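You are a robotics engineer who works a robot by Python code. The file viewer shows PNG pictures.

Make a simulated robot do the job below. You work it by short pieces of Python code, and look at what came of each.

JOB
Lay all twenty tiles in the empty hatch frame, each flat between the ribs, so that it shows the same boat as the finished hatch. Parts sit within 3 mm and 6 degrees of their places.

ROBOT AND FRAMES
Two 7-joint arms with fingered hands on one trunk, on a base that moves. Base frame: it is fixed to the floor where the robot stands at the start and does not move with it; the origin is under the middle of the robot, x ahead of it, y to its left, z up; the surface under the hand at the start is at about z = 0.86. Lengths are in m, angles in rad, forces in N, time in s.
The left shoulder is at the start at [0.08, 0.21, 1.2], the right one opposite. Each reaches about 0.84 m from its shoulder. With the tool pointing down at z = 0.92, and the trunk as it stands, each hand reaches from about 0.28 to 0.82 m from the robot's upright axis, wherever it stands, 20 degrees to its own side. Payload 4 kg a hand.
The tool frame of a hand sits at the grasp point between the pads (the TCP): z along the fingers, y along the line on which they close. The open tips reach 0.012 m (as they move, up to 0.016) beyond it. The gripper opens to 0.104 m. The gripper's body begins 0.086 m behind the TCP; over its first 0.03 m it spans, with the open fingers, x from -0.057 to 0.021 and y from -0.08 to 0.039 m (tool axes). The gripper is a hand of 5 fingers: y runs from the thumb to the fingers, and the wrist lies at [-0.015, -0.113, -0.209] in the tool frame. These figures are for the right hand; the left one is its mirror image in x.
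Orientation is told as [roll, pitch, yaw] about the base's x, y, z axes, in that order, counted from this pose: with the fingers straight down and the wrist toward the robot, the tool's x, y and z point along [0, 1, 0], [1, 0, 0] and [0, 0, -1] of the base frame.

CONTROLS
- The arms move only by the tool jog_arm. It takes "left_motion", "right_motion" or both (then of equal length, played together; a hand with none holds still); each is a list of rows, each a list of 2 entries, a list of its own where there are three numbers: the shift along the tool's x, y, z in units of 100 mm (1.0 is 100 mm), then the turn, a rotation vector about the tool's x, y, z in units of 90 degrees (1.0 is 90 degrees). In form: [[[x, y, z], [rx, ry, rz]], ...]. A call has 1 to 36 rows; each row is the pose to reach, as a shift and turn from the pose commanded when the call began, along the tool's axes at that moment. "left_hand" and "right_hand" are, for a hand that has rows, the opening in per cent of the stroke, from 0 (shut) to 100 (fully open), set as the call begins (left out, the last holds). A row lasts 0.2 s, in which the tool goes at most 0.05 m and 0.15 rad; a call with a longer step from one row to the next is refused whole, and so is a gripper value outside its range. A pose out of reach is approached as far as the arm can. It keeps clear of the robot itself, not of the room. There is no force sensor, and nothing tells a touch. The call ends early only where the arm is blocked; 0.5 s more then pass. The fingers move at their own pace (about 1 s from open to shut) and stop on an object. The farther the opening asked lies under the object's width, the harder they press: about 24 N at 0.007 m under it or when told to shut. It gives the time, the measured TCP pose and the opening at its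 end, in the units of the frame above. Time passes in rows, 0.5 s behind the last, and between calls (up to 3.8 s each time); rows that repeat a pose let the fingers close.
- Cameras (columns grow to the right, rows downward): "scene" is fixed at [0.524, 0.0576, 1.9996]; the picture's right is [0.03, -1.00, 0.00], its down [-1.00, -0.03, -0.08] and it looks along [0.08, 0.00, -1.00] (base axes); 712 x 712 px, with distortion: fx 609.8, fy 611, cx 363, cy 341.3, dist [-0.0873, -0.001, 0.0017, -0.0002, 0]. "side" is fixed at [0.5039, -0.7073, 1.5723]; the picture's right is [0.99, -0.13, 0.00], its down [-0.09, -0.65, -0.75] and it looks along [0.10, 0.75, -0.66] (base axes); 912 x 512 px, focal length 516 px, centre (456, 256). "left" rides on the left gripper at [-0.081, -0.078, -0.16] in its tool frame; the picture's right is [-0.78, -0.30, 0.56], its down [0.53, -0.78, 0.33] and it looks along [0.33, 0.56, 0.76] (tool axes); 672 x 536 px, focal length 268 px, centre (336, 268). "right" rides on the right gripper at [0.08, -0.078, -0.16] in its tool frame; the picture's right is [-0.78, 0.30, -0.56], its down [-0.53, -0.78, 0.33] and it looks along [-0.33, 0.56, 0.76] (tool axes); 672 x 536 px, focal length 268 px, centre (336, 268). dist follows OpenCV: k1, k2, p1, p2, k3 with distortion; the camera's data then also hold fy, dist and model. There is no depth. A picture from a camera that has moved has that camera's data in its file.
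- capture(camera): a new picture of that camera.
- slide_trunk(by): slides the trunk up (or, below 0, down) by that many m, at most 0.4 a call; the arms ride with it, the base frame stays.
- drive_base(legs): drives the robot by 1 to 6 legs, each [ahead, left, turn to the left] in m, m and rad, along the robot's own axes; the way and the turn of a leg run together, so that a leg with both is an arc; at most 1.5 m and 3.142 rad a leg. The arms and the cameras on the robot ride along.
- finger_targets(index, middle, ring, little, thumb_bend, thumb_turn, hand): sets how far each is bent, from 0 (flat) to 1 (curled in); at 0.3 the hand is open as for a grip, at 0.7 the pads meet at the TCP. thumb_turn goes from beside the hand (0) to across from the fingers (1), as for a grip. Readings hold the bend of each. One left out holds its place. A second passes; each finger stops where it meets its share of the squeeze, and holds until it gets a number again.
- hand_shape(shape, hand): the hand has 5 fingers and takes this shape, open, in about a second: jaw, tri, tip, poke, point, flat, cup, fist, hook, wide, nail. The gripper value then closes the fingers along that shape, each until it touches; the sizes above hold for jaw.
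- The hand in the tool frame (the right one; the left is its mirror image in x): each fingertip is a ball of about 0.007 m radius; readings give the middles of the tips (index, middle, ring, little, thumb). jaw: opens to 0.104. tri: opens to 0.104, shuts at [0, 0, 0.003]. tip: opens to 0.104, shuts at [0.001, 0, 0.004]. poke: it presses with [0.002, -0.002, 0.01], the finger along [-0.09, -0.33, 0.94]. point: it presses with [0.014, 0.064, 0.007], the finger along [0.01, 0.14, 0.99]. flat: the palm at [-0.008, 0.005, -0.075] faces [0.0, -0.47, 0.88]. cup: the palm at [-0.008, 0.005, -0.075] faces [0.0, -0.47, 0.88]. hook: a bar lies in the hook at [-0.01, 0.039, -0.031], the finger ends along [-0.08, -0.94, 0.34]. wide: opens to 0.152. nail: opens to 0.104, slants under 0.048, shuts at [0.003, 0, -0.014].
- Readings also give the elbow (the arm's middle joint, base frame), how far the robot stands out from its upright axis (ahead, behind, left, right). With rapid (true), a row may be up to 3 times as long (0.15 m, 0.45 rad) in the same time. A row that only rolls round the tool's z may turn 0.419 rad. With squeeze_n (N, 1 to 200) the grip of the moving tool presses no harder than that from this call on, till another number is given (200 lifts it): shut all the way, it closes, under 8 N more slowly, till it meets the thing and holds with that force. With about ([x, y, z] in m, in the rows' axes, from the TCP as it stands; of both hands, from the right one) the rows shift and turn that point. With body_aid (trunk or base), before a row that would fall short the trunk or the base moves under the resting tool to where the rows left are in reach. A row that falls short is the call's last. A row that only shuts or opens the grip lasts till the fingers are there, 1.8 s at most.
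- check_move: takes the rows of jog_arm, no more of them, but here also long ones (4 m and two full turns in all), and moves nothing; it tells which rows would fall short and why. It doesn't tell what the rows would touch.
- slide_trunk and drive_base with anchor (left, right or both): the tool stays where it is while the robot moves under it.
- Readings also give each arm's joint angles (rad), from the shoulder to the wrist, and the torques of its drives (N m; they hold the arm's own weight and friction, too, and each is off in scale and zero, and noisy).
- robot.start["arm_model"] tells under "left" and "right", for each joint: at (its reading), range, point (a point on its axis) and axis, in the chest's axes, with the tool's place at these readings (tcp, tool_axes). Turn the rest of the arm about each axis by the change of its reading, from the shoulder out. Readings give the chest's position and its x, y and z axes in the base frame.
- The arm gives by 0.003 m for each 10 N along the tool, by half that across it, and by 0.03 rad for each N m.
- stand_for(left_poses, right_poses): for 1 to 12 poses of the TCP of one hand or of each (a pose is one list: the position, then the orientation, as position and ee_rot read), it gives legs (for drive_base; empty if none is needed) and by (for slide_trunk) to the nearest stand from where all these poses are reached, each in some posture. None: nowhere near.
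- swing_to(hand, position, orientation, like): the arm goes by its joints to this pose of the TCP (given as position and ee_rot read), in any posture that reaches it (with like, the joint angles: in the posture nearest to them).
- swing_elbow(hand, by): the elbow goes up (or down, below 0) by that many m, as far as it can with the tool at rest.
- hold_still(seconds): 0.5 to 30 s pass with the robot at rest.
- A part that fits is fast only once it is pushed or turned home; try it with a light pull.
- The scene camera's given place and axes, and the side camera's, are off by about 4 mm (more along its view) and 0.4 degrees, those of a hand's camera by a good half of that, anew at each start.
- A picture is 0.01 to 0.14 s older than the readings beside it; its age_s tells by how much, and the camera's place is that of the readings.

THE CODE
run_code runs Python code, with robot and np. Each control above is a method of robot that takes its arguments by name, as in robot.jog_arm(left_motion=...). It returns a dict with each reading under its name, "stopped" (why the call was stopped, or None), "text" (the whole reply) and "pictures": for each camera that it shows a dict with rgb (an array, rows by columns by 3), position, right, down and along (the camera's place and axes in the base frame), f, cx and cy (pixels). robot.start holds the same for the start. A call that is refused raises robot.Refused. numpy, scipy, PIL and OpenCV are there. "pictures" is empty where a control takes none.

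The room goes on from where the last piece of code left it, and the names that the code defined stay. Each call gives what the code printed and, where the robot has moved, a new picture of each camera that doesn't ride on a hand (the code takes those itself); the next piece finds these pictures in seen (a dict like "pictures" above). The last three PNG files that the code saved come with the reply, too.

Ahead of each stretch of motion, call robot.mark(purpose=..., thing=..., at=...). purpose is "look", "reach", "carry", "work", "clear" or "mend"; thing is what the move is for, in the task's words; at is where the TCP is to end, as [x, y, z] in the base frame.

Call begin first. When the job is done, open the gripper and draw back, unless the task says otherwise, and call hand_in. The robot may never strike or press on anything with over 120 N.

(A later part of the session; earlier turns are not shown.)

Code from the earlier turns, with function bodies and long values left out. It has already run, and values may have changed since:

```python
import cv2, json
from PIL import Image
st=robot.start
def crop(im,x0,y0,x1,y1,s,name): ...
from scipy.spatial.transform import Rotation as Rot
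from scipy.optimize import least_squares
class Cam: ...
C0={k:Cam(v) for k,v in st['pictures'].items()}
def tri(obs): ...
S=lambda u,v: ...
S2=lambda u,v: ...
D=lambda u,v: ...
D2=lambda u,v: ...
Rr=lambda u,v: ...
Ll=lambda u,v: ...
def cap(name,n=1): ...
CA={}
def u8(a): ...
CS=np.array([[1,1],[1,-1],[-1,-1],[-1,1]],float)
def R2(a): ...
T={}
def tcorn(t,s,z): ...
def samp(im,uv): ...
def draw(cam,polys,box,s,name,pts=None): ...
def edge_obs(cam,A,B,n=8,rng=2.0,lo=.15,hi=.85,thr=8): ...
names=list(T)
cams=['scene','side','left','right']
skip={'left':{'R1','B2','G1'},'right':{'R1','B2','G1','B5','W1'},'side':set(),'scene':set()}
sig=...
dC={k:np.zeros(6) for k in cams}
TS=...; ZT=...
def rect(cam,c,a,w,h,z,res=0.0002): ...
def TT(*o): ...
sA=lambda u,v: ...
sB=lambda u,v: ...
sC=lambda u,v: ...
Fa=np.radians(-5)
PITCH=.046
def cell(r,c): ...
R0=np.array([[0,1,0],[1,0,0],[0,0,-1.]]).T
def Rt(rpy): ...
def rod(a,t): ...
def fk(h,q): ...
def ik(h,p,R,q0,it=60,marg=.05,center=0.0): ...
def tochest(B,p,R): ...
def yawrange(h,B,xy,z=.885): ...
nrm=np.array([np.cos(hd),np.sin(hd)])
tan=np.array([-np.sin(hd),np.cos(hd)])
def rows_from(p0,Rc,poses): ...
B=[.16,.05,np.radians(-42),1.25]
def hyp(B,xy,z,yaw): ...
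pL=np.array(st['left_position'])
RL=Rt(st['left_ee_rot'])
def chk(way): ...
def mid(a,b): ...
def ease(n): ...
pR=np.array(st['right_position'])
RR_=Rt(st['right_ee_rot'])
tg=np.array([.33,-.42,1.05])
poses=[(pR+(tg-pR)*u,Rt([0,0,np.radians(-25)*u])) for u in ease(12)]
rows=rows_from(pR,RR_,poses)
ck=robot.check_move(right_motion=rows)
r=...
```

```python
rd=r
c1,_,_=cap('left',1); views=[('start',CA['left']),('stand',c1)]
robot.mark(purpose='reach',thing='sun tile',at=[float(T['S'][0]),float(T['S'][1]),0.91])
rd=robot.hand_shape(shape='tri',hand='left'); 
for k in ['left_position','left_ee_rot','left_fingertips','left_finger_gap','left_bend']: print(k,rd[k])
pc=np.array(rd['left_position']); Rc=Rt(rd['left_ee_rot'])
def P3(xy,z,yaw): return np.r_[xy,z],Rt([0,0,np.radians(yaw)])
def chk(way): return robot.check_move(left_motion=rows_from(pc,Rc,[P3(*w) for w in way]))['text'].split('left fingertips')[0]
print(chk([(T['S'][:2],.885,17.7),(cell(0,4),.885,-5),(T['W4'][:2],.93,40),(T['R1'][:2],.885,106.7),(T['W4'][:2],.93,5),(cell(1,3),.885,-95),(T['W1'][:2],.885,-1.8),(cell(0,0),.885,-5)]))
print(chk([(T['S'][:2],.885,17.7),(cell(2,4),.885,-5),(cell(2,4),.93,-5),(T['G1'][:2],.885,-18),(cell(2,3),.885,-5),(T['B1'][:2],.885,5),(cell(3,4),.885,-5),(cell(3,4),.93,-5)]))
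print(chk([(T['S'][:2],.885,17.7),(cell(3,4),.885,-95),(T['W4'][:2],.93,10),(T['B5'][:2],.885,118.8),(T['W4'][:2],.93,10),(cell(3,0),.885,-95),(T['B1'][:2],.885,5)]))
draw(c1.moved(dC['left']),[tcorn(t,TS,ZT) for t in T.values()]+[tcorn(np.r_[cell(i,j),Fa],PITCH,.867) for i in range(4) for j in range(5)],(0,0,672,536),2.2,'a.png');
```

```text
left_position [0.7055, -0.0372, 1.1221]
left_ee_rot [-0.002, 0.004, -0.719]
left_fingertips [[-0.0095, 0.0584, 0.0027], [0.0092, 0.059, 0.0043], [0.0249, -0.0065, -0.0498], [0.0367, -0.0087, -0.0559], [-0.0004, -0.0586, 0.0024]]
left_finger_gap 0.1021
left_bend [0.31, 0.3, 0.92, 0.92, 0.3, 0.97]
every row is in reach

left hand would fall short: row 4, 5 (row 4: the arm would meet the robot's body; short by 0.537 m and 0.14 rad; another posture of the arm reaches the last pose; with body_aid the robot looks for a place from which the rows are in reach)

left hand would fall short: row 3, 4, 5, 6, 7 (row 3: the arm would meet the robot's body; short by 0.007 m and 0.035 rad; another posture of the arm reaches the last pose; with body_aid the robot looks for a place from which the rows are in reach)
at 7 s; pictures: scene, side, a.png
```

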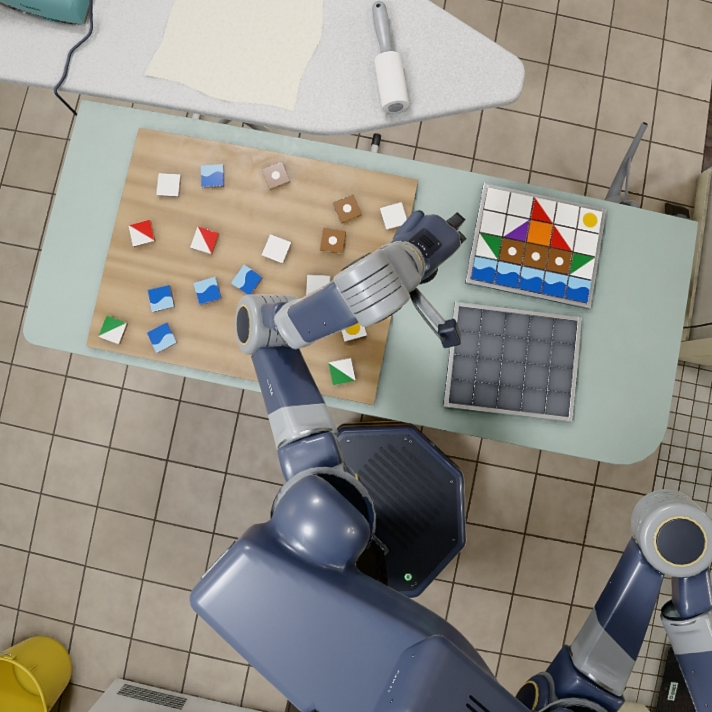

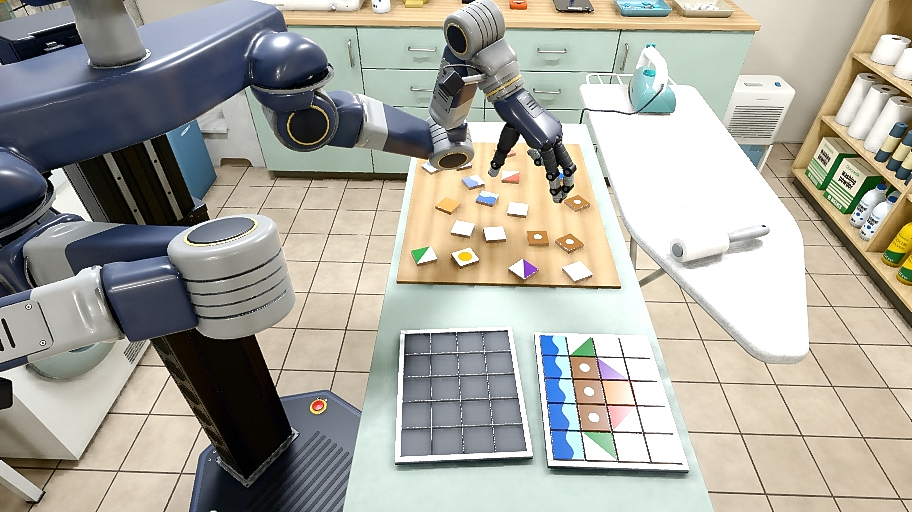

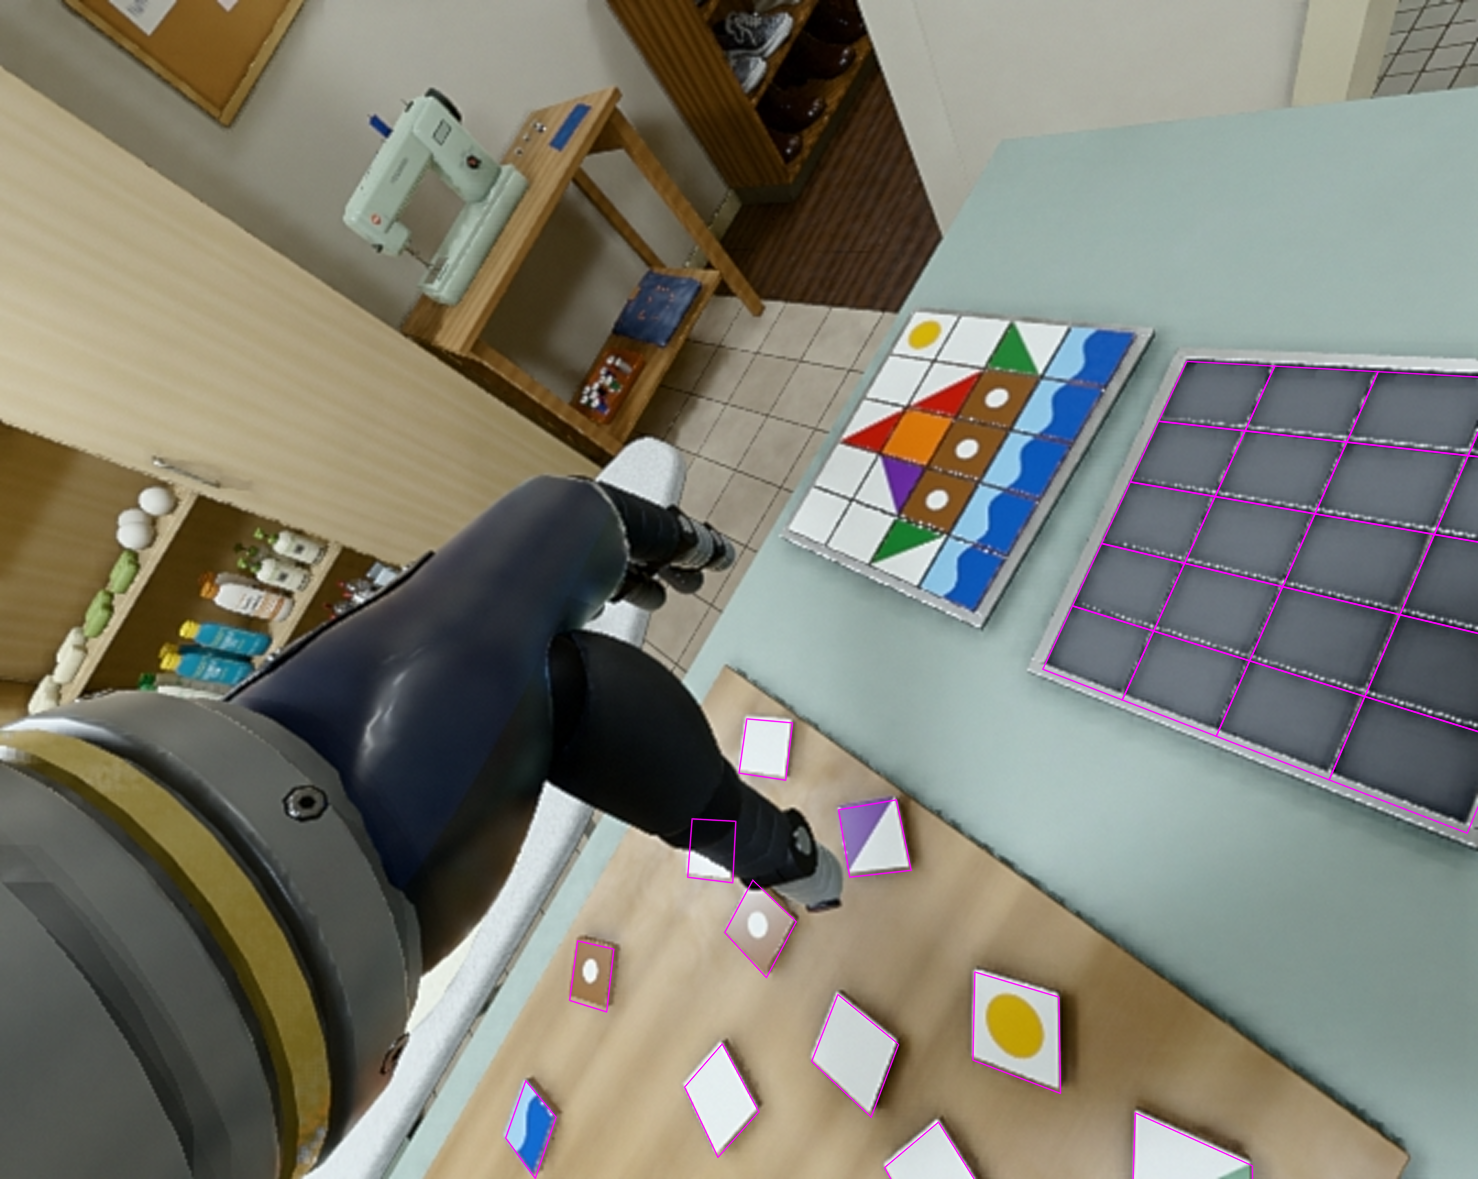

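```python
SH=np.array([.355,.098])
def wristd(xy,yaw): return np.linalg.norm(xy-.119*np.array([np.cos(np.radians(yaw)),np.sin(np.radians(yaw))])-SH)
def bowed(a,ya,b,yb,dmin=.24):
    a=np.array(a);b=np.array(b); d=b-a; n=np.array([-d[1],d[0]])/np.linalg.norm(d)
    if n@((a+b)/2-SH)<0: n=-n
    u=np.linspace(0,1,41); da,db=wristd(a,ya),wristd(b,yb)
    need=np.minimum(dmin,np.minimum(da+.4*u*np.linalg.norm(d),db+.4*(1-u)*np.linalg.norm(d)))-.012
    for bow in np.arange(0,.2,.01):
        f=lambda u,bow=bow:a+d*u+n*bow*4*u*(1-u)
        if all(wristd(f(v),ya+(yb-ya)*v)>=nd for v,nd in zip(u,need)): break
    return f,bow
def way(a,ya,b,yb,dz,n=5):
    f,bow=bowed(a,ya,b,yb)
    return [(f(u),.92-dz,ya+(yb-ya)*u) for u in np.linspace(0,1,n+1)]+[(b,.885-dz,yb)]
def yw(n,k): return np.degrees(T[n][2])+90*k
tests=[('S',0,(0,4),-5),('S',-1,(0,4),-95),('S',1,(0,4),-5),('G2',1,(2,4),-5),('G2',0,(2,4),-95),('G2',1,(2,0),-95),('G1',0,(2,4),-5),('G1',1,(2,0),-5),('G1',0,(2,0),-95),('W5',0,(0,3),-5),('O',0,(1,2),-95),('O',1,(1,2),-95),
 ('P',-1,(1,1),-95),('P',0,(1,1),-5),('R1',3,(1,3),-95),('R2',-1,(0,2),-95),('B2',3,(3,1),-95),('B5',3,(3,4),-95),('B1',0,(3,0),-5),('B3',-1,(3,2),-95),('B4',-1,(3,3),-95),('W1',0,(0,0),-5),('H1',0,(2,1),-5)]
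for dz in [0.04,0.08,0.13]:
    print('trunk +',dz)
    for n,k,rc,yp in tests:
        w=[(np.array([.72,0.]),.98-dz,-30)]+way(cell(1,2),-50,T[n][:2],yw(n,k),dz)+way(T[n][:2],yw(n,k),cell(*rc),yp,dz)
        try: s=chk(w)
        except robot.Refused as e: s=str(e)
        if 'every row' not in s: print('  ',n,round(yw(n,k)),rc,yp,s[28:130])
```

```text
trunk + 0.04
   G2 103 (2, 4) -5 row 6, 7, 8, 9, 10, 11, 12 (row 6: joint 6, 7 at its end (1 is at the shoulder); short by 0.038 m and 
   G2 13 (2, 4) -95 row 7, 8, 9, 10, 11 (row 7: the arm would meet the robot's body; short by 0.052 m and 0.175 rad; anoth
   G2 103 (2, 0) -95 row 6, 7, 8, 9, 10, 13 (row 6: joint 6, 7 at its end (1 is at the shoulder); short by 0.038 m and 0.31
   O -41 (1, 2) -95 row 9 (row 9: joint 1, 6 at its end (1 is at the shoulder); short by 0.005 m and 0.0 rad; another post
trunk + 0.08
   G2 13 (2, 4) -95 row 7, 8, 9 (row 7: joint 1, 3 at its end (1 is at the shoulder); short by 0.024 m and 0.07 rad; anoth
   G2 103 (2, 0) -95 row 10, 11 (row 10: joint 1, 6 at its end (1 is at the shoulder); short by 0.058 m and 0.419 rad; anot
trunk + 0.13
   G2 13 (2, 4) -95 row 6, 7, 8, 9, 10 (row 6: joint 1, 3 at its end (1 is at the shoulder); short by 0.013 m and 0.035 ra
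   W1 -2 (0, 0) -5 row 8 (row 8: joint 4 at its end (1 is at the shoulder); short by 0.011 m and 0.0 rad; another posture
at 7 s; pictures: scene, side
```

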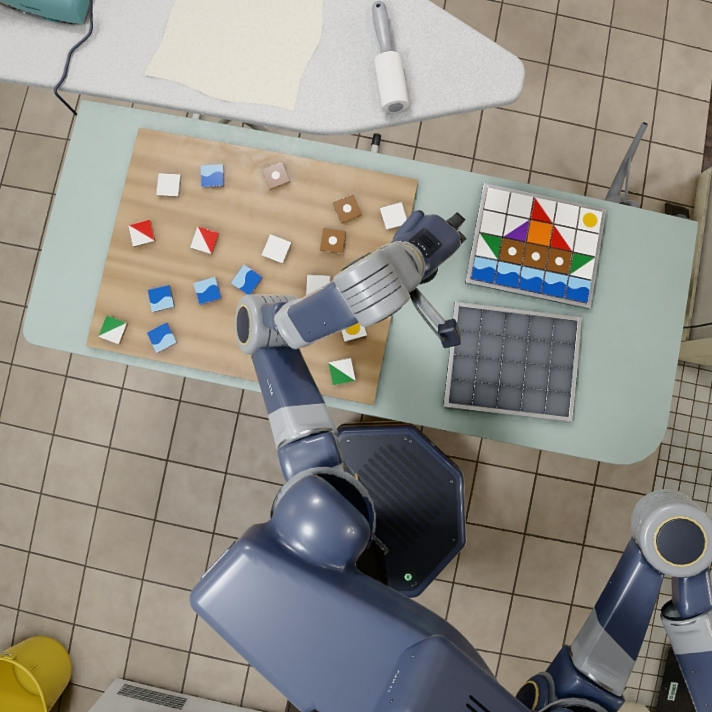

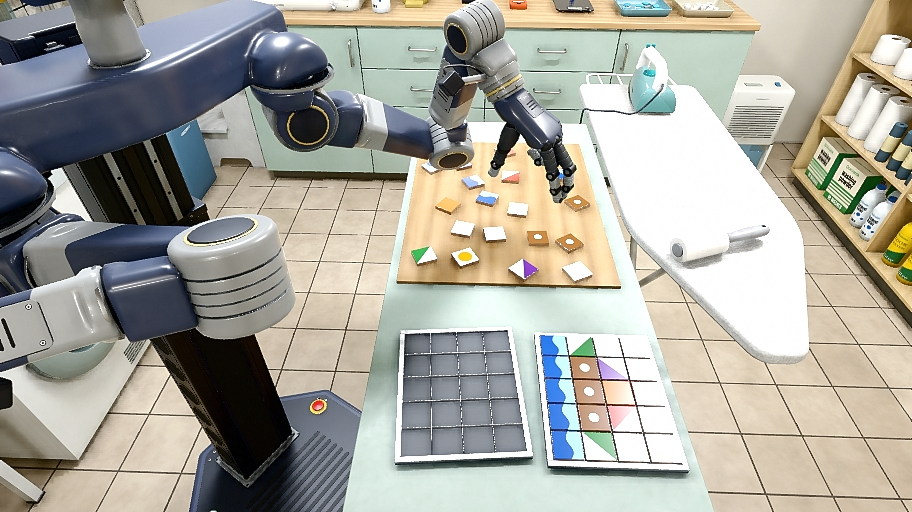

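```python
def sstep(u): u=np.clip(u,0,1); return u*u*(3-2*u)
def trap(u,r=.25):
    u=np.clip(u,0,1); v=1/(1-r)
    return np.where(u<r,v*u*u/(2*r),np.where(u>1-r,1-v*(1-u)**2/(2*r),v*(u-r/2)))
def yawof(R): M=R@R0.T; return np.degrees(np.arctan2(M[1,0],M[0,0]))
def tiltof(R):  # rotation left after taking out the yaw (base axes)
    return Rot.from_matrix(R@Rt([0,0,np.radians(yawof(R))]).T).as_rotvec()
def pose(p,yaw,tilt=(0,0,0)): return np.array(p,float),Rot.from_rotvec(tilt).as_matrix()@Rt([0,0,np.radians(yaw)])
def okstep(poses):
    P=[(pc,Rc)]+poses
    return all(np.linalg.norm(b[0]-a[0])<.048 and Rot.from_matrix(a[1].T@b[1]).magnitude()<.146 for a,b in zip(P,P[1:]))
def transfer(p1,y1,zc=.925,lift=True,tilt=(0,0,0),dmin=.24):
    p1=np.array(p1,float); y0=yawof(Rc); f,bow=bowed(pc[:2],y0,p1[:2],y1,dmin); t0=tiltof(Rc); tilt=np.array(tilt,float)
    for N in range(5,37):
        out=[]
        for i in range(1,N+1):
            if lift:
                u=float(trap((i-1.3)/(N-2.0),min(.4,2.5/N)))
                z=pc[2]+(zc-pc[2])*sstep(i/3.2)+(p1[2]-zc)*sstep((i-(N-3.5))/3.5)
            else:
                u=float(trap(i/(N-1),.3)); z=pc[2]+(p1[2]-pc[2])*float(trap(i/N,.3))
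            out.append(pose(np.r_[f(u),z],y0+(y1-y0)*u,t0+(tilt-t0)*u))
        if okstep(out): return out
    raise RuntimeError('too long')
LOG=[]
def run(poses,hand=None,check=True,**kw):
    global pc,Rc,rd
    rows=rows_from(pc,Rc,poses)
    if check:
        ck=robot.check_move(left_motion=rows)
        if 'every row is in reach' not in ck: raise RuntimeError(ck['text'])
    if hand is not None: kw['left_hand']=hand
    rd=robot.jog_arm(left_motion=rows,**kw)
    pc,Rc=poses[-1][0].copy(),poses[-1][1].copy()
    e=np.array(rd['left_position'])-pc; er=Rot.from_matrix(Rt(rd['left_ee_rot'])@Rc.T).as_rotvec()
    LOG.append((pc.copy(),Rc.copy(),{k:v for k,v in rd.items() if k!='pictures'}))
    print('t',rd['t'],'rows',len(rows),'cmd',pc,'err mm',(e*1000).round(1),'mrad',(er*1000).round(0),'gap',rd['left_finger_gap'],'elbow',rd['left_elbow'])
    if rd['stopped']: raise RuntimeError('stopped: '+str(rd['stopped']))
    return rd
robot.mark(purpose='reach',thing='orange tile',at=[float(T['O'][0]),float(T['O'][1]),0.908])
rd=robot.slide_trunk(by=0.10); print(rd['left_position'],rd['left_ee_rot'],rd['chest position'])
pc=np.array(rd['left_position']); Rc=Rt([0,0,rd['left_ee_rot'][2]])
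views.append(('up',cap('left')[0]))
run(transfer(np.r_[T['O'][:2],.908],yw('O',0),lift=False),hand=55)
print(rd['text'],rd['pictures'].keys())
c=cap('left')[0]; views.append(('preO',c))
draw(c.moved(dC['left']),[tcorn(t,TS,ZT) for t in T.values()],(0,0,672,536),2.2,'a.png');
```

```text
[0.7049, -0.0378, 1.2215] [-0.002, 0.004, -0.72] [0.158, -0.0062, 1.299]
t 13.0 rows 14 cmd [0.6182 0.2632 0.908 ] err mm [-2.1  0.6  0.6] mrad [ 1.  0. -3.] gap 0.0557 elbow [0.3739, 0.1272, 0.9994]
t: 13.0
left_position: [0.6161, 0.2638, 0.9086]
left_ee_rot: [0.001, 0.001, -0.718]
left_finger_gap: 0.0557
left_shape: tri
left_bend: [0.48, 0.48, 0.95, 0.96, 0.49, 1.0]
left_fingertips: [[-0.0089, 0.036, 0.0043], [0.0092, 0.0349, 0.0043], [0.0254, -0.0065, -0.0552], [0.0363, -0.008, -0.061], [0.0001, -0.0364, 0.0028]]
left_joint angles: [1.641, 0.18, 0.014, 1.726, 0.679, -1.885, -1.426]
left_joint torques: [0.65, 7.43, 0.9, 4.37, 0.85, 0.17, 0.06]
left_elbow: [0.3739, 0.1272, 0.9994]
right_position: [0.1258, -0.538, 1.1519]
right_ee_rot: [0.002, -0.001, -1.159]
right_finger_gap: 0.1036
right_shape: jaw
right_bend: [0.3, 0.3, 0.3, 0.3, 0.3, 0.97]
right_fingertips: [[0.0056, 0.0579, 0.0028], [-0.0109, 0.059, 0.0038], [-0.0288, 0.0598, -0.0001], [-0.0433, 0.0565, -0.0192], [-0.0002, -0.0595, 0.0026]]
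right_joint angles: [-0.225, 1.756, 1.365, 2.213, -1.194, -1.618, -1.545]
right_joint torques: [0.13, 7.45, -4.28, -2.79, 1.06, 0.08, -0.11]
right_elbow: [0.3468, -0.3381, 1.3535]
left joints allow a turn about the tool's z of: [0.349, -2.618]
trunk travel left (down, up): [-0.675, 0.165]
robot x, y, heading: [0.1541, -0.0021, -0.721]
stands out: [0.435, 0.27, 0.568, 0.494]
chest position: [0.1575, -0.0043, 1.3012]
chest axes: [[0.7518, -0.6594, -0.0015], [0.6594, 0.7518, -0.0004], [0.0014, -0.0007, 1.0]] dict_keys([])
at 13 s; pictures: scene, side, a.png
```

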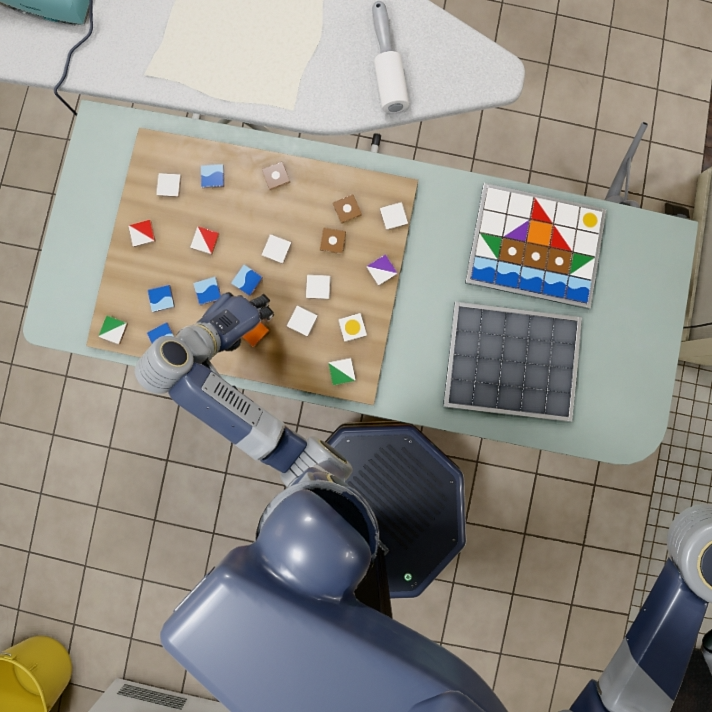

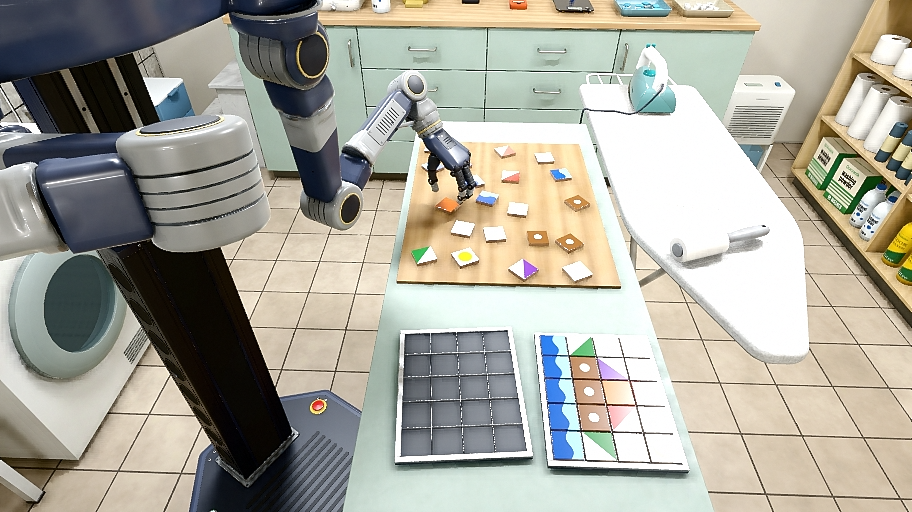

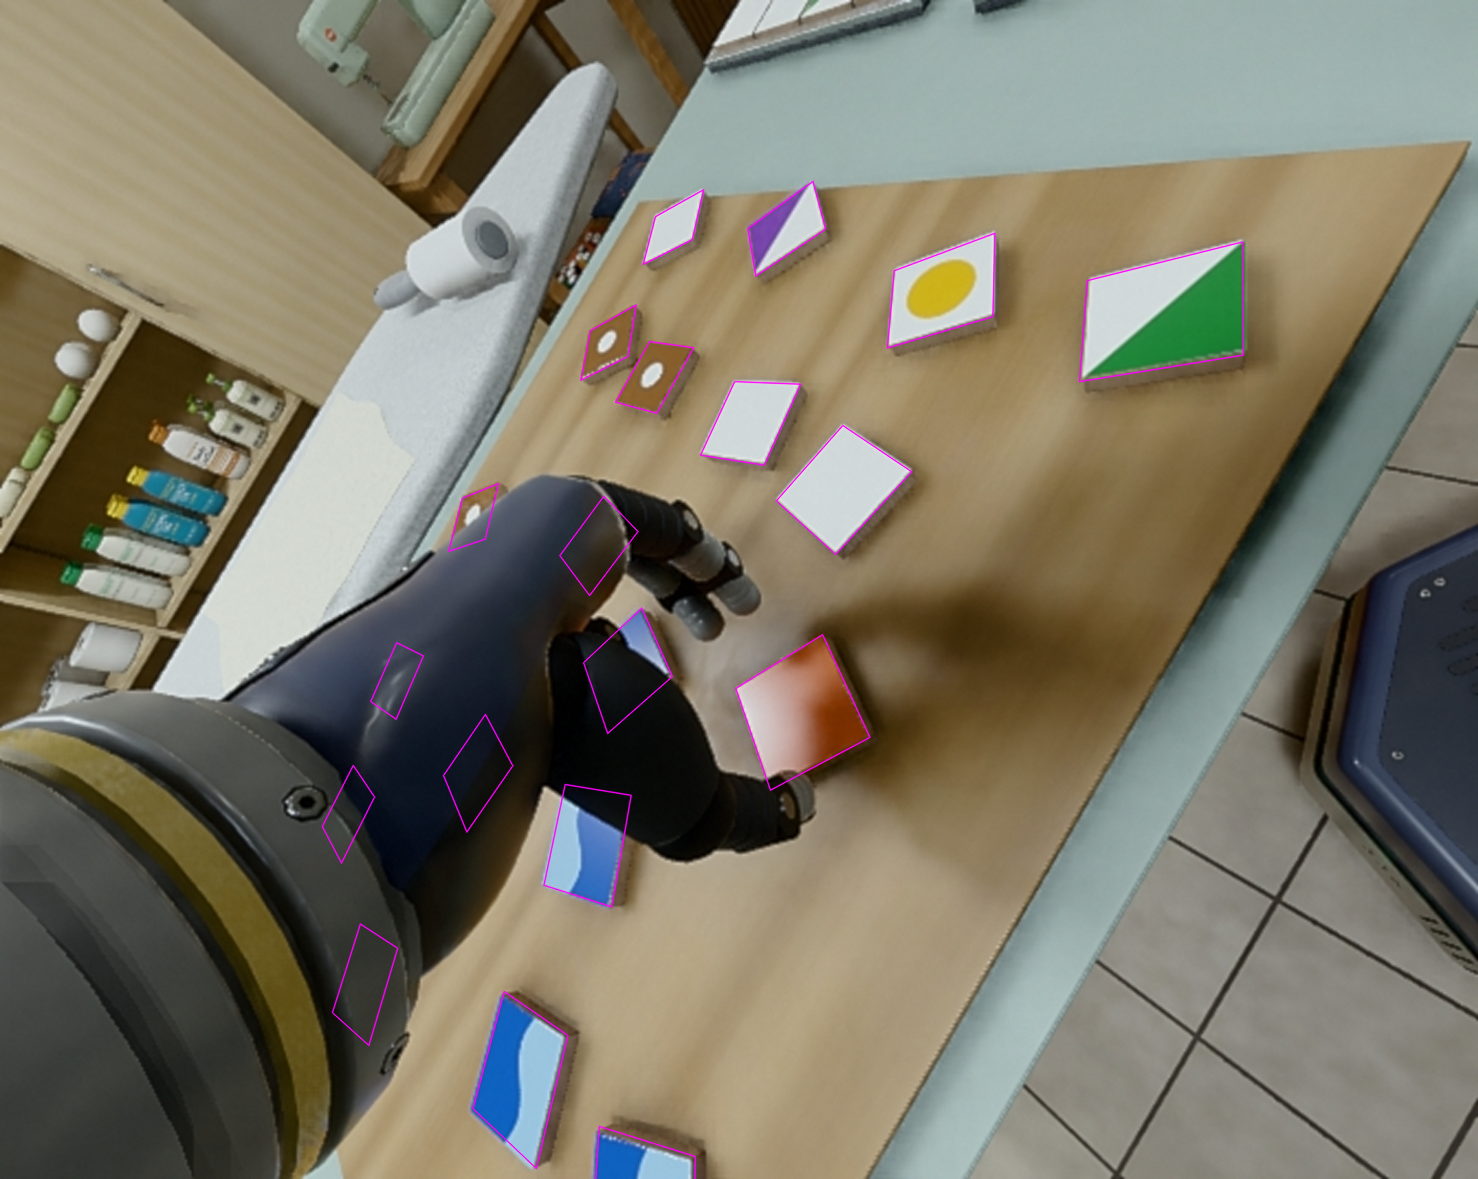

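```python
c=cap('left',3)[0]; print(c.p,views[-1][1].p)
cc=c.moved(dC['left'])
pm=np.array(rd['left_position']);Rm=Rt(rd['left_ee_rot'])
print('cam in tool',Rm.T@(c.p-pm),Rm.T@c.R)
tips=pm+np.array(rd['left_fingertips'])@Rm.T
def ball(cam,P,r=.007):
    v=P-cam.p; v/=np.linalg.norm(v); a=np.cross(v,[0,0,1.]);a/=np.linalg.norm(a); b=np.cross(v,a); t=np.linspace(0,6.283,40)[:,None]
    return P+r*(a*np.cos(t)+b*np.sin(t))
g=c.copy(); g.rgb=255*(c.rgb/255)**.6; g=g.moved(dC['left'])
draw(g,[ball(cc,tips[i]) for i in(0,1,4)]+[tcorn(T['O'],TS,ZT),tcorn(T['O'],TS,ZT-.008)],(280,235,420,400),8,'a.png');
crop(u8(cap('side',2)[0].rgb),410,140,500,230,12,'b.png')
```

```text
[0.506  0.2543 1.0694] [0.506  0.2543 1.0694]
cam in tool [-0.0794 -0.0768 -0.1608] [[-0.7774  0.5328  0.3344]
 [-0.2957 -0.7786  0.5535]
 [ 0.5553  0.3314  0.7628]]
at 13 s; pictures: a.png, b.png
```

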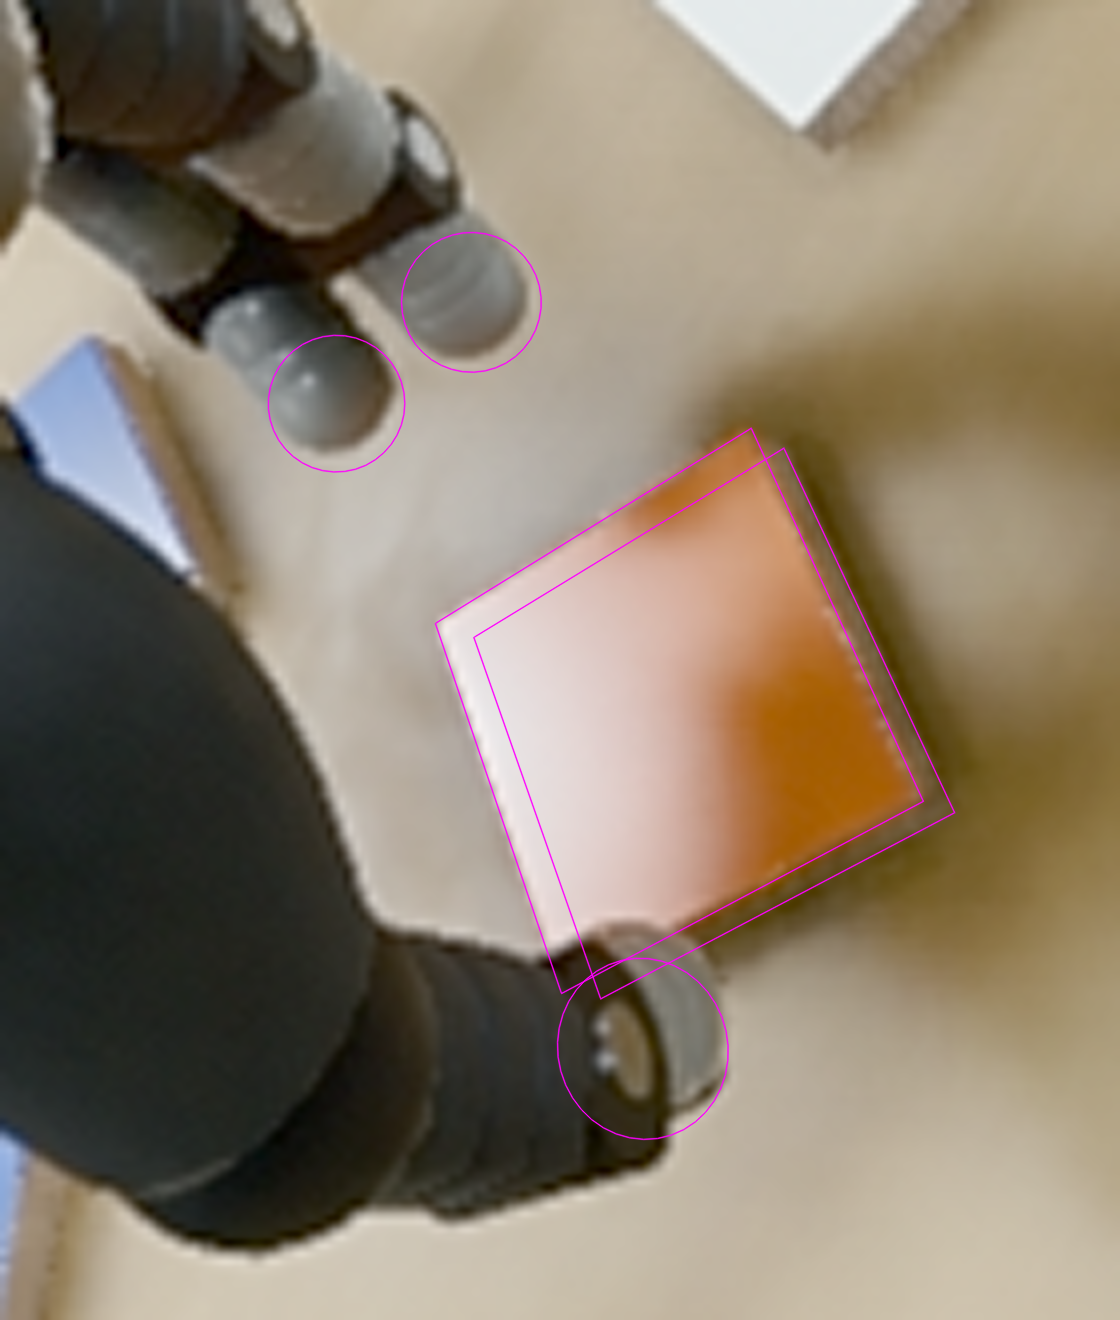

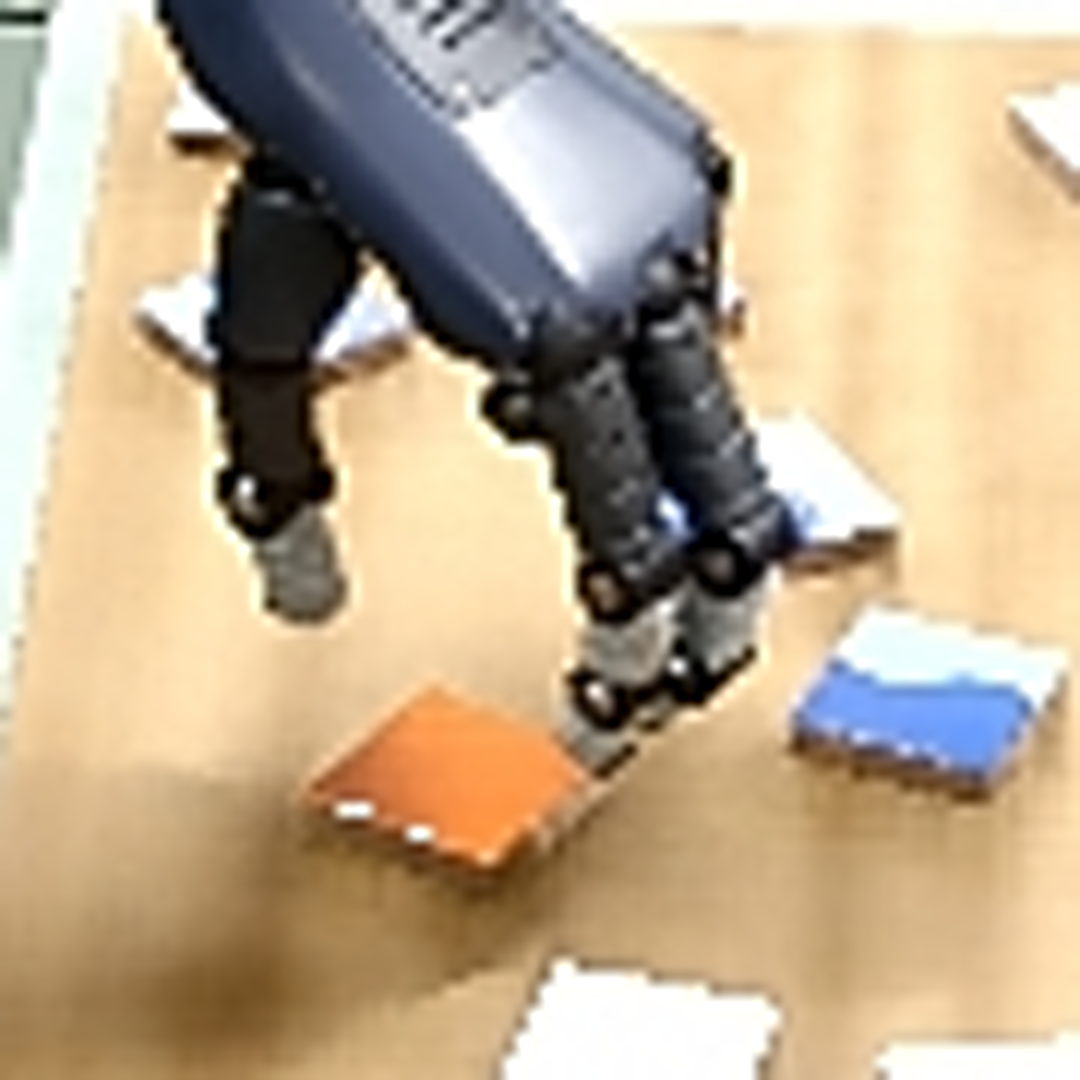

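```python
c0=C0['left']; Rm0=Rt(st['left_ee_rot']); MP=Rm0.T@(c0.p-np.array(st['left_position'])); MR=Rm0.T@c0.R
print(MP,MR)
def toolof(c): R=c.R@MR.T; return c.p-R@MP,R
print(toolof(c)[0],yawof(toolof(c)[1]),tiltof(toolof(c)[1]))
def polymask(pts):
    m=np.zeros((536,672),np.uint8); cv2.fillPoly(m,[np.round(np.array(pts)/2.2).astype(np.int32)],1); return cv2.dilate(m,np.ones((5,5),np.uint8))>0
body=[(0,700),(100,685),(230,690),(430,545),(540,470),(610,475)]
tail=[(560,795),(430,980),(420,1060),(330,1179),(0,1179)]
MASK_OPEN=polymask(body+[(735,530),(735,570),(700,600),(620,630),(690,690),(740,780),(810,815),(848,890),(830,915),(760,900),(660,840)]+tail)
MASK_55=polymask(body+[(705,500),(765,595),(750,618),(715,642),(680,635),(660,610),(620,625),(690,690),(725,770),(780,772),(815,785),(815,820),(795,842),(690,865)]+tail)
def tile_obs(c,t,mask=None,rng=1.5,n=6,z=None,thr=15,s=None):
    Q=tcorn(t,s or TS,ZT if z is None else z); o=[]
    if ((Q-c.p)@c.R[:,2]).min()<.05: return o
    for e in range(4):
        for tt,uv,nr,g in edge_obs(c,Q[e],Q[(e+1)%4],n,rng,thr=thr):
            if mask is not None and mask[int(uv[1]),int(uv[0])]: continue
            o.append([*(CS[e]+(CS[(e+1)%4]-CS[e])*tt),*uv,*nr])
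    return o
V=[dict(k='scene',c=CA['scene'],m=None,skip=set()),dict(k='side',c=CA['side'],m=None,skip=set()),dict(k='right',c=CA['right'],m=None,skip=skip['right']),
   dict(k='left',c=CA['left'],m=MASK_OPEN,skip=set()),dict(k='left',c=views[1][1],m=MASK_OPEN,skip=set()),dict(k='left',c=views[2][1],m=MASK_OPEN,skip=set()),dict(k='left',c=c,m=MASK_55,skip=set())]
def jitter(c,d):  # reading error, about the TCP
    p,R=toolof(c); o=c.copy(); Q=Rot.from_rotvec(d[3:]).as_matrix(); o.p=p+d[:3]+Q@(c.p-p); o.R=Q@c.R; return o
for v in V: v['d']=np.zeros(6)
def vcam(v,dc=None,d=None):
    c=v['c']
    if v['k']=='left': c=jitter(c,v['d'] if d is None else d)
    return c.moved(dC[v['k']] if dc is None else dc)
def rob(r): return np.sign(r)*np.sqrt(2*np.log1p(r*r/2))
def BA(rngs):
    global TS,ZT
    for rng in rngs:
        O=[]
        for vi,v in enumerate(V):
            cc=vcam(v)
            for ti,n in enumerate(names):
                if n in v['skip']: continue
                O+=[[vi,ti,*o] for o in tile_obs(cc,T[n],v['m'],rng,thr=20)]
        O=np.array(O); vi=O[:,0].astype(int); ti=O[:,1].astype(int)
        def res(x):
            tt=x[:60].reshape(20,3)[ti]; l=O[:,2:4]*x[60]/2; cs,sn=np.cos(tt[:,2]),np.sin(tt[:,2])
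            P=np.c_[tt[:,0]+cs*l[:,0]-sn*l[:,1],tt[:,1]+sn*l[:,0]+cs*l[:,1],np.full(len(O),x[61])]
            r=np.zeros(len(O)); dd={k:x[62+6*j:68+6*j] for j,k in enumerate(cams)}; pr=[dd[k]/sig[k] for k in cams]
            for j,v in enumerate(V):
                m=vi==j; d=x[90+6*j:96+6*j]
                e=((vcam(v,dd[v['k']],d).proj(P[m])-O[m,4:6])*O[m,6:8]).sum(1)
                r[m]=(e-x[86+cams.index(v['k'])])/.3
                pr.append(d/np.array([.0005]*3+[.0015]*3))
            return np.r_[rob(r)*.6,np.concatenate(pr),x[86:90]/.5]
        x0=np.r_[np.concatenate([T[n] for n in names]),TS,ZT,np.concatenate([dC[k] for k in cams]),np.zeros(4),np.concatenate([v['d'] for v in V])]
        s=least_squares(res,x0,x_scale='jac'); x=s.x
        for i,n in enumerate(names): T[n]=x[3*i:3*i+3].copy()
        TS,ZT=x[60:62]
        for j,k in enumerate(cams): dC[k]=x[62+6*j:68+6*j].copy()
        for j,v in enumerate(V): v['d']=x[90+6*j:96+6*j].copy()
        print(len(O),TS,ZT,x[86:90],[float(np.std(s.fun[:len(O)][vi==j]/.6).round(2)) for j in range(len(V))])
    cov=np.linalg.inv(s.jac.T@s.jac); print('sd',np.sqrt(np.diag(cov))[[60,61,74,75,76,77,78,79]]*1000)
    for k in cams: print(k,dC[k]*1000)
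    for v in V[3:]: print(v['d']*1000)
BA([2.5,1.5,1.2])
cc=vcam(V[-1]); pm,Rm=toolof(jitter(c,V[-1]['d'])); tips=pm+np.array(rd['left_fingertips'])@Rm.T
print(pm,T['O'])
g=cc.copy(); g.rgb=255*(c.rgb/255)**.6
draw(g,[ball(cc,tips[i]) for i in(0,1,4)]+[tcorn(T['O'],TS,ZT),tcorn(T['O'],TS,ZT-.008)],(280,235,420,400),8,'a.png');
draw(g,[tcorn(T[n],TS,z) for n in ['S','G2','W5','W4'] for z in(ZT,ZT-.008)],(340,90,580,260),6,'b.png');
```

```text
[-0.0809 -0.0767 -0.1591] [[-0.7756  0.5348  0.3353]
 [-0.295  -0.7767  0.5565]
 [ 0.558   0.3328  0.7602]]
[0.6163 0.2652 0.9098] -41.05033926470672 [0.0019 0.0041 0.    ]
2334 0.04262004684312465 0.8730456805757631 [0.1182 0.1954 0.189  0.2608] [0.75, 0.81, 0.73, 0.78, 0.71, 0.76, 0.76]
2385 0.04262219648161994 0.8730429259744473 [0.1154 0.1951 0.185  0.2493] [0.69, 0.73, 0.69, 0.68, 0.63, 0.66, 0.74]
2368 0.04262596435718976 0.8729999351944594 [0.1068 0.1925 0.1851 0.2489] [0.63, 0.69, 0.65, 0.64, 0.61, 0.64, 0.71]
sd [0.1457 1.6441 0.9938 0.9194 1.4228 1.104  1.1496 1.2173]
scene [ 1.8706  1.0802 -7.9232 -3.2354  1.2075 -2.3152]
side [ 0.6018  0.6206  0.5071 -0.5144  1.9506 -1.896 ]
left [ 0.6285  1.9534 -2.2648  0.2427  3.0207 -2.2967]
right [-0.3289 -0.2008 -0.4306 -1.0959 -4.5123 -0.1626]
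[-0.083  -0.238   0.5865 -0.3793 -1.064  -0.3373]
[-0.0001  0.7643 -0.4958  0.4424  0.6356  0.5132]
[-0.5495 -0.0479  0.5786  1.1147  1.2398  0.4793]
[ 0.6516 -0.4497 -0.7054 -1.3504 -0.8084 -0.6532]
[0.6169 0.2648 0.9091] [ 0.618   0.2636 -0.711 ]
at 13 s; pictures: a.png, b.png
```

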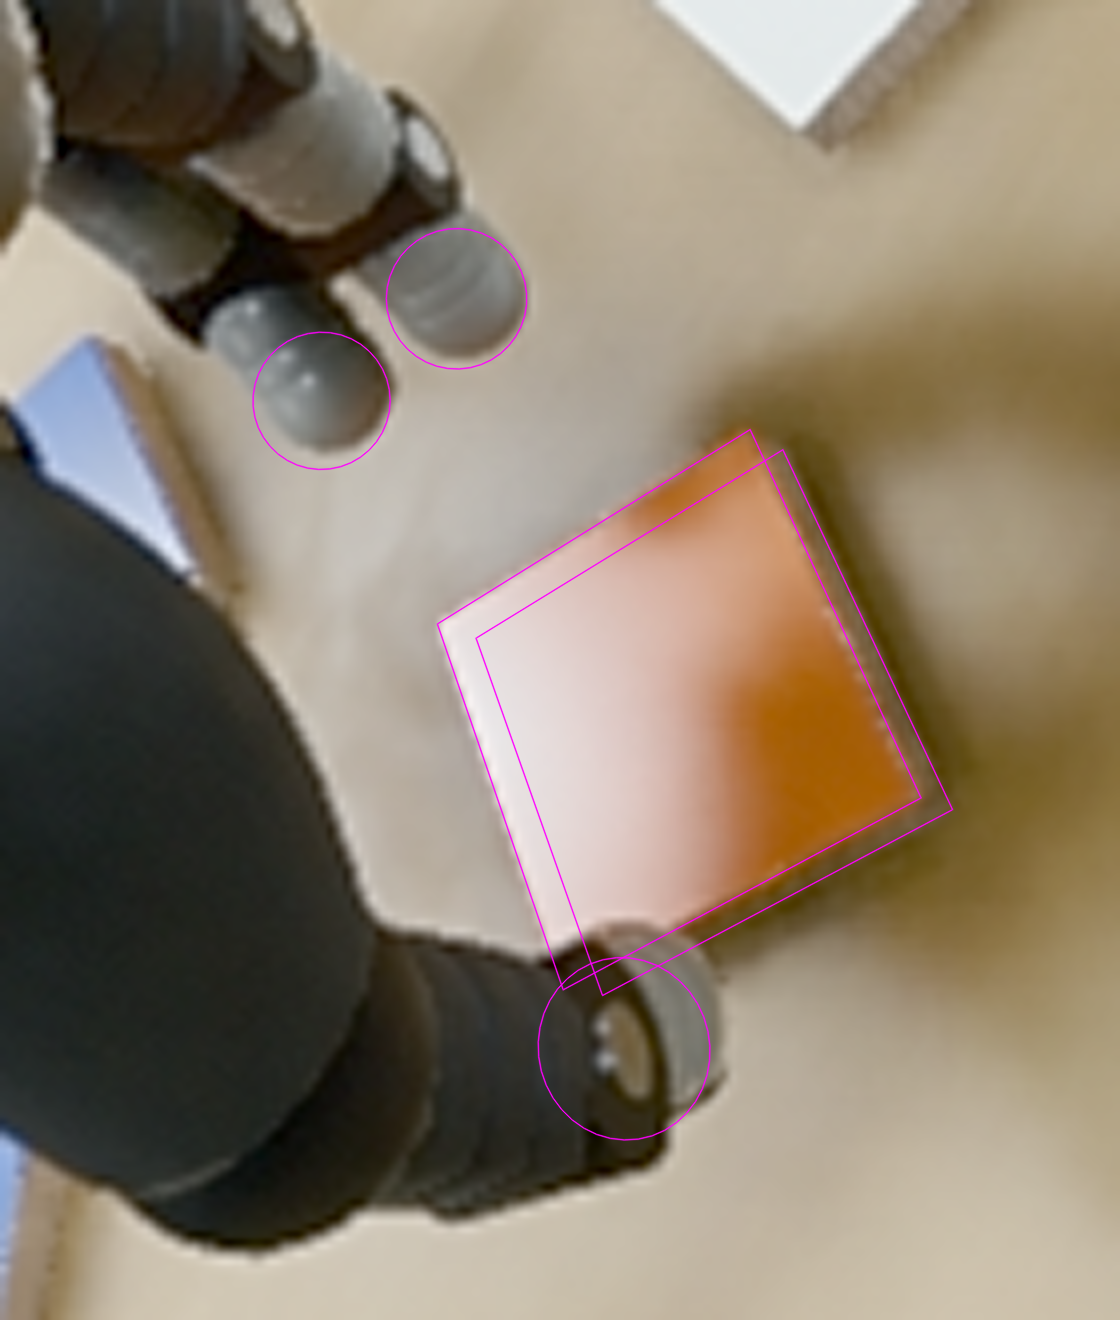

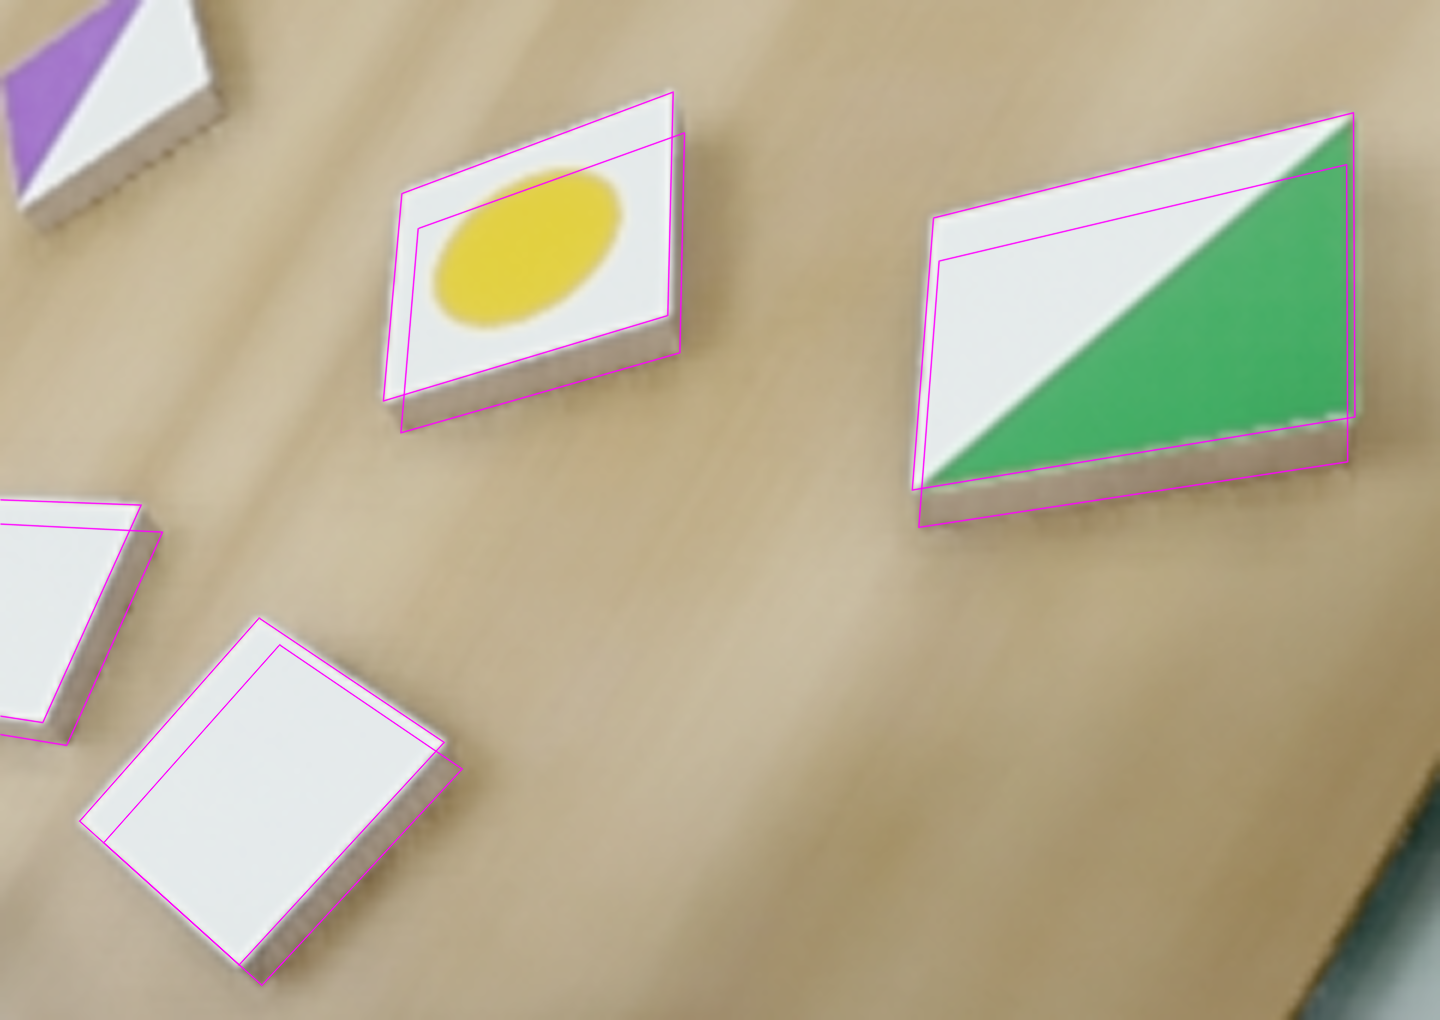

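```python
MPs=[MP.copy(),np.array([-0.0794,-0.0768,-0.1608])]
MP=np.array([-.081,-.078,-.160]); 
u_,_,vt_=np.linalg.svd(MR+np.array([[-0.7774,0.5328,0.3344],[-0.2957,-0.7786,0.5535],[0.5553,0.3314,0.7628]])); MR=u_@vt_
def line(p1,y1,n,tilt=None):
    y0=yawof(Rc); t0=tiltof(Rc); t1=t0 if tilt is None else np.array(tilt,float)
    us=[float(trap(i/n,.35)) for i in range(1,n+1)]
    return [pose(pc+(np.array(p1)-pc)*u,y0+(y1-y0)*u,t0+(t1-t0)*u) for u in us]
tg=np.r_[pc[:2]+[.0008,-.0007],.8765]
robot.mark(purpose='reach',thing='orange tile',at=tg.tolist())
run(line(tg,yawof(Rc),4)); print(rd['left_fingertips'],rd['left_joint torques'])
cA=cap('left',2)[0]
run([(pc,Rc)],hand=0,squeeze_n=8,check=False); print(rd['left_fingertips'],rd['left_joint torques'],rd['left_bend'])
cB=cap('left',2)[0]
def gam(c,g=.6): o=c.copy(); o.rgb=255*(c.rgb/255)**g; return o
ims=[draw(gam(x.moved(dC['left'])),[tcorn(T['O'],TS,ZT)],(280,235,390,385),7,None) for x in(cA,cB)]
Image.fromarray(np.hstack(ims)).save('a.png')
crop(u8(cap('side',2)[0].rgb),410,160,490,230,14,'b.png')
```

```text
t 14.1 rows 4 cmd [0.619  0.2625 0.8765] err mm [-2.3  2.6  3.1] mrad [ 0. -1. -3.] gap 0.0556 elbow [0.3701, 0.1177, 1.002]
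[[-0.0089, 0.036, 0.0043], [0.0092, 0.0349, 0.0043], [0.0254, -0.0065, -0.0552], [0.0363, -0.008, -0.061], [0.0001, -0.0364, 0.0028]] [0.55, 5.59, 1.14, 4.71, 0.58, 0.0, -0.03]
t 15.0 rows 1 cmd [0.619  0.2625 0.8765] err mm [-1.4  0.6  3.1] mrad [ 1.  0. -3.] gap 0.0399 elbow [0.3701, 0.1177, 1.002]
[[-0.009, 0.026, 0.0042], [0.0075, 0.0265, 0.004], [0.0254, -0.0065, -0.0552], [0.0363, -0.008, -0.061], [-0.0005, -0.0283, 0.003]] [0.06, 6.51, 0.66, 4.83, 0.45, 0.11, 0.03] [0.55, 0.55, 0.95, 0.96, 0.54, 1.0]
at 15 s; pictures: scene, side, a.png, b.png
```

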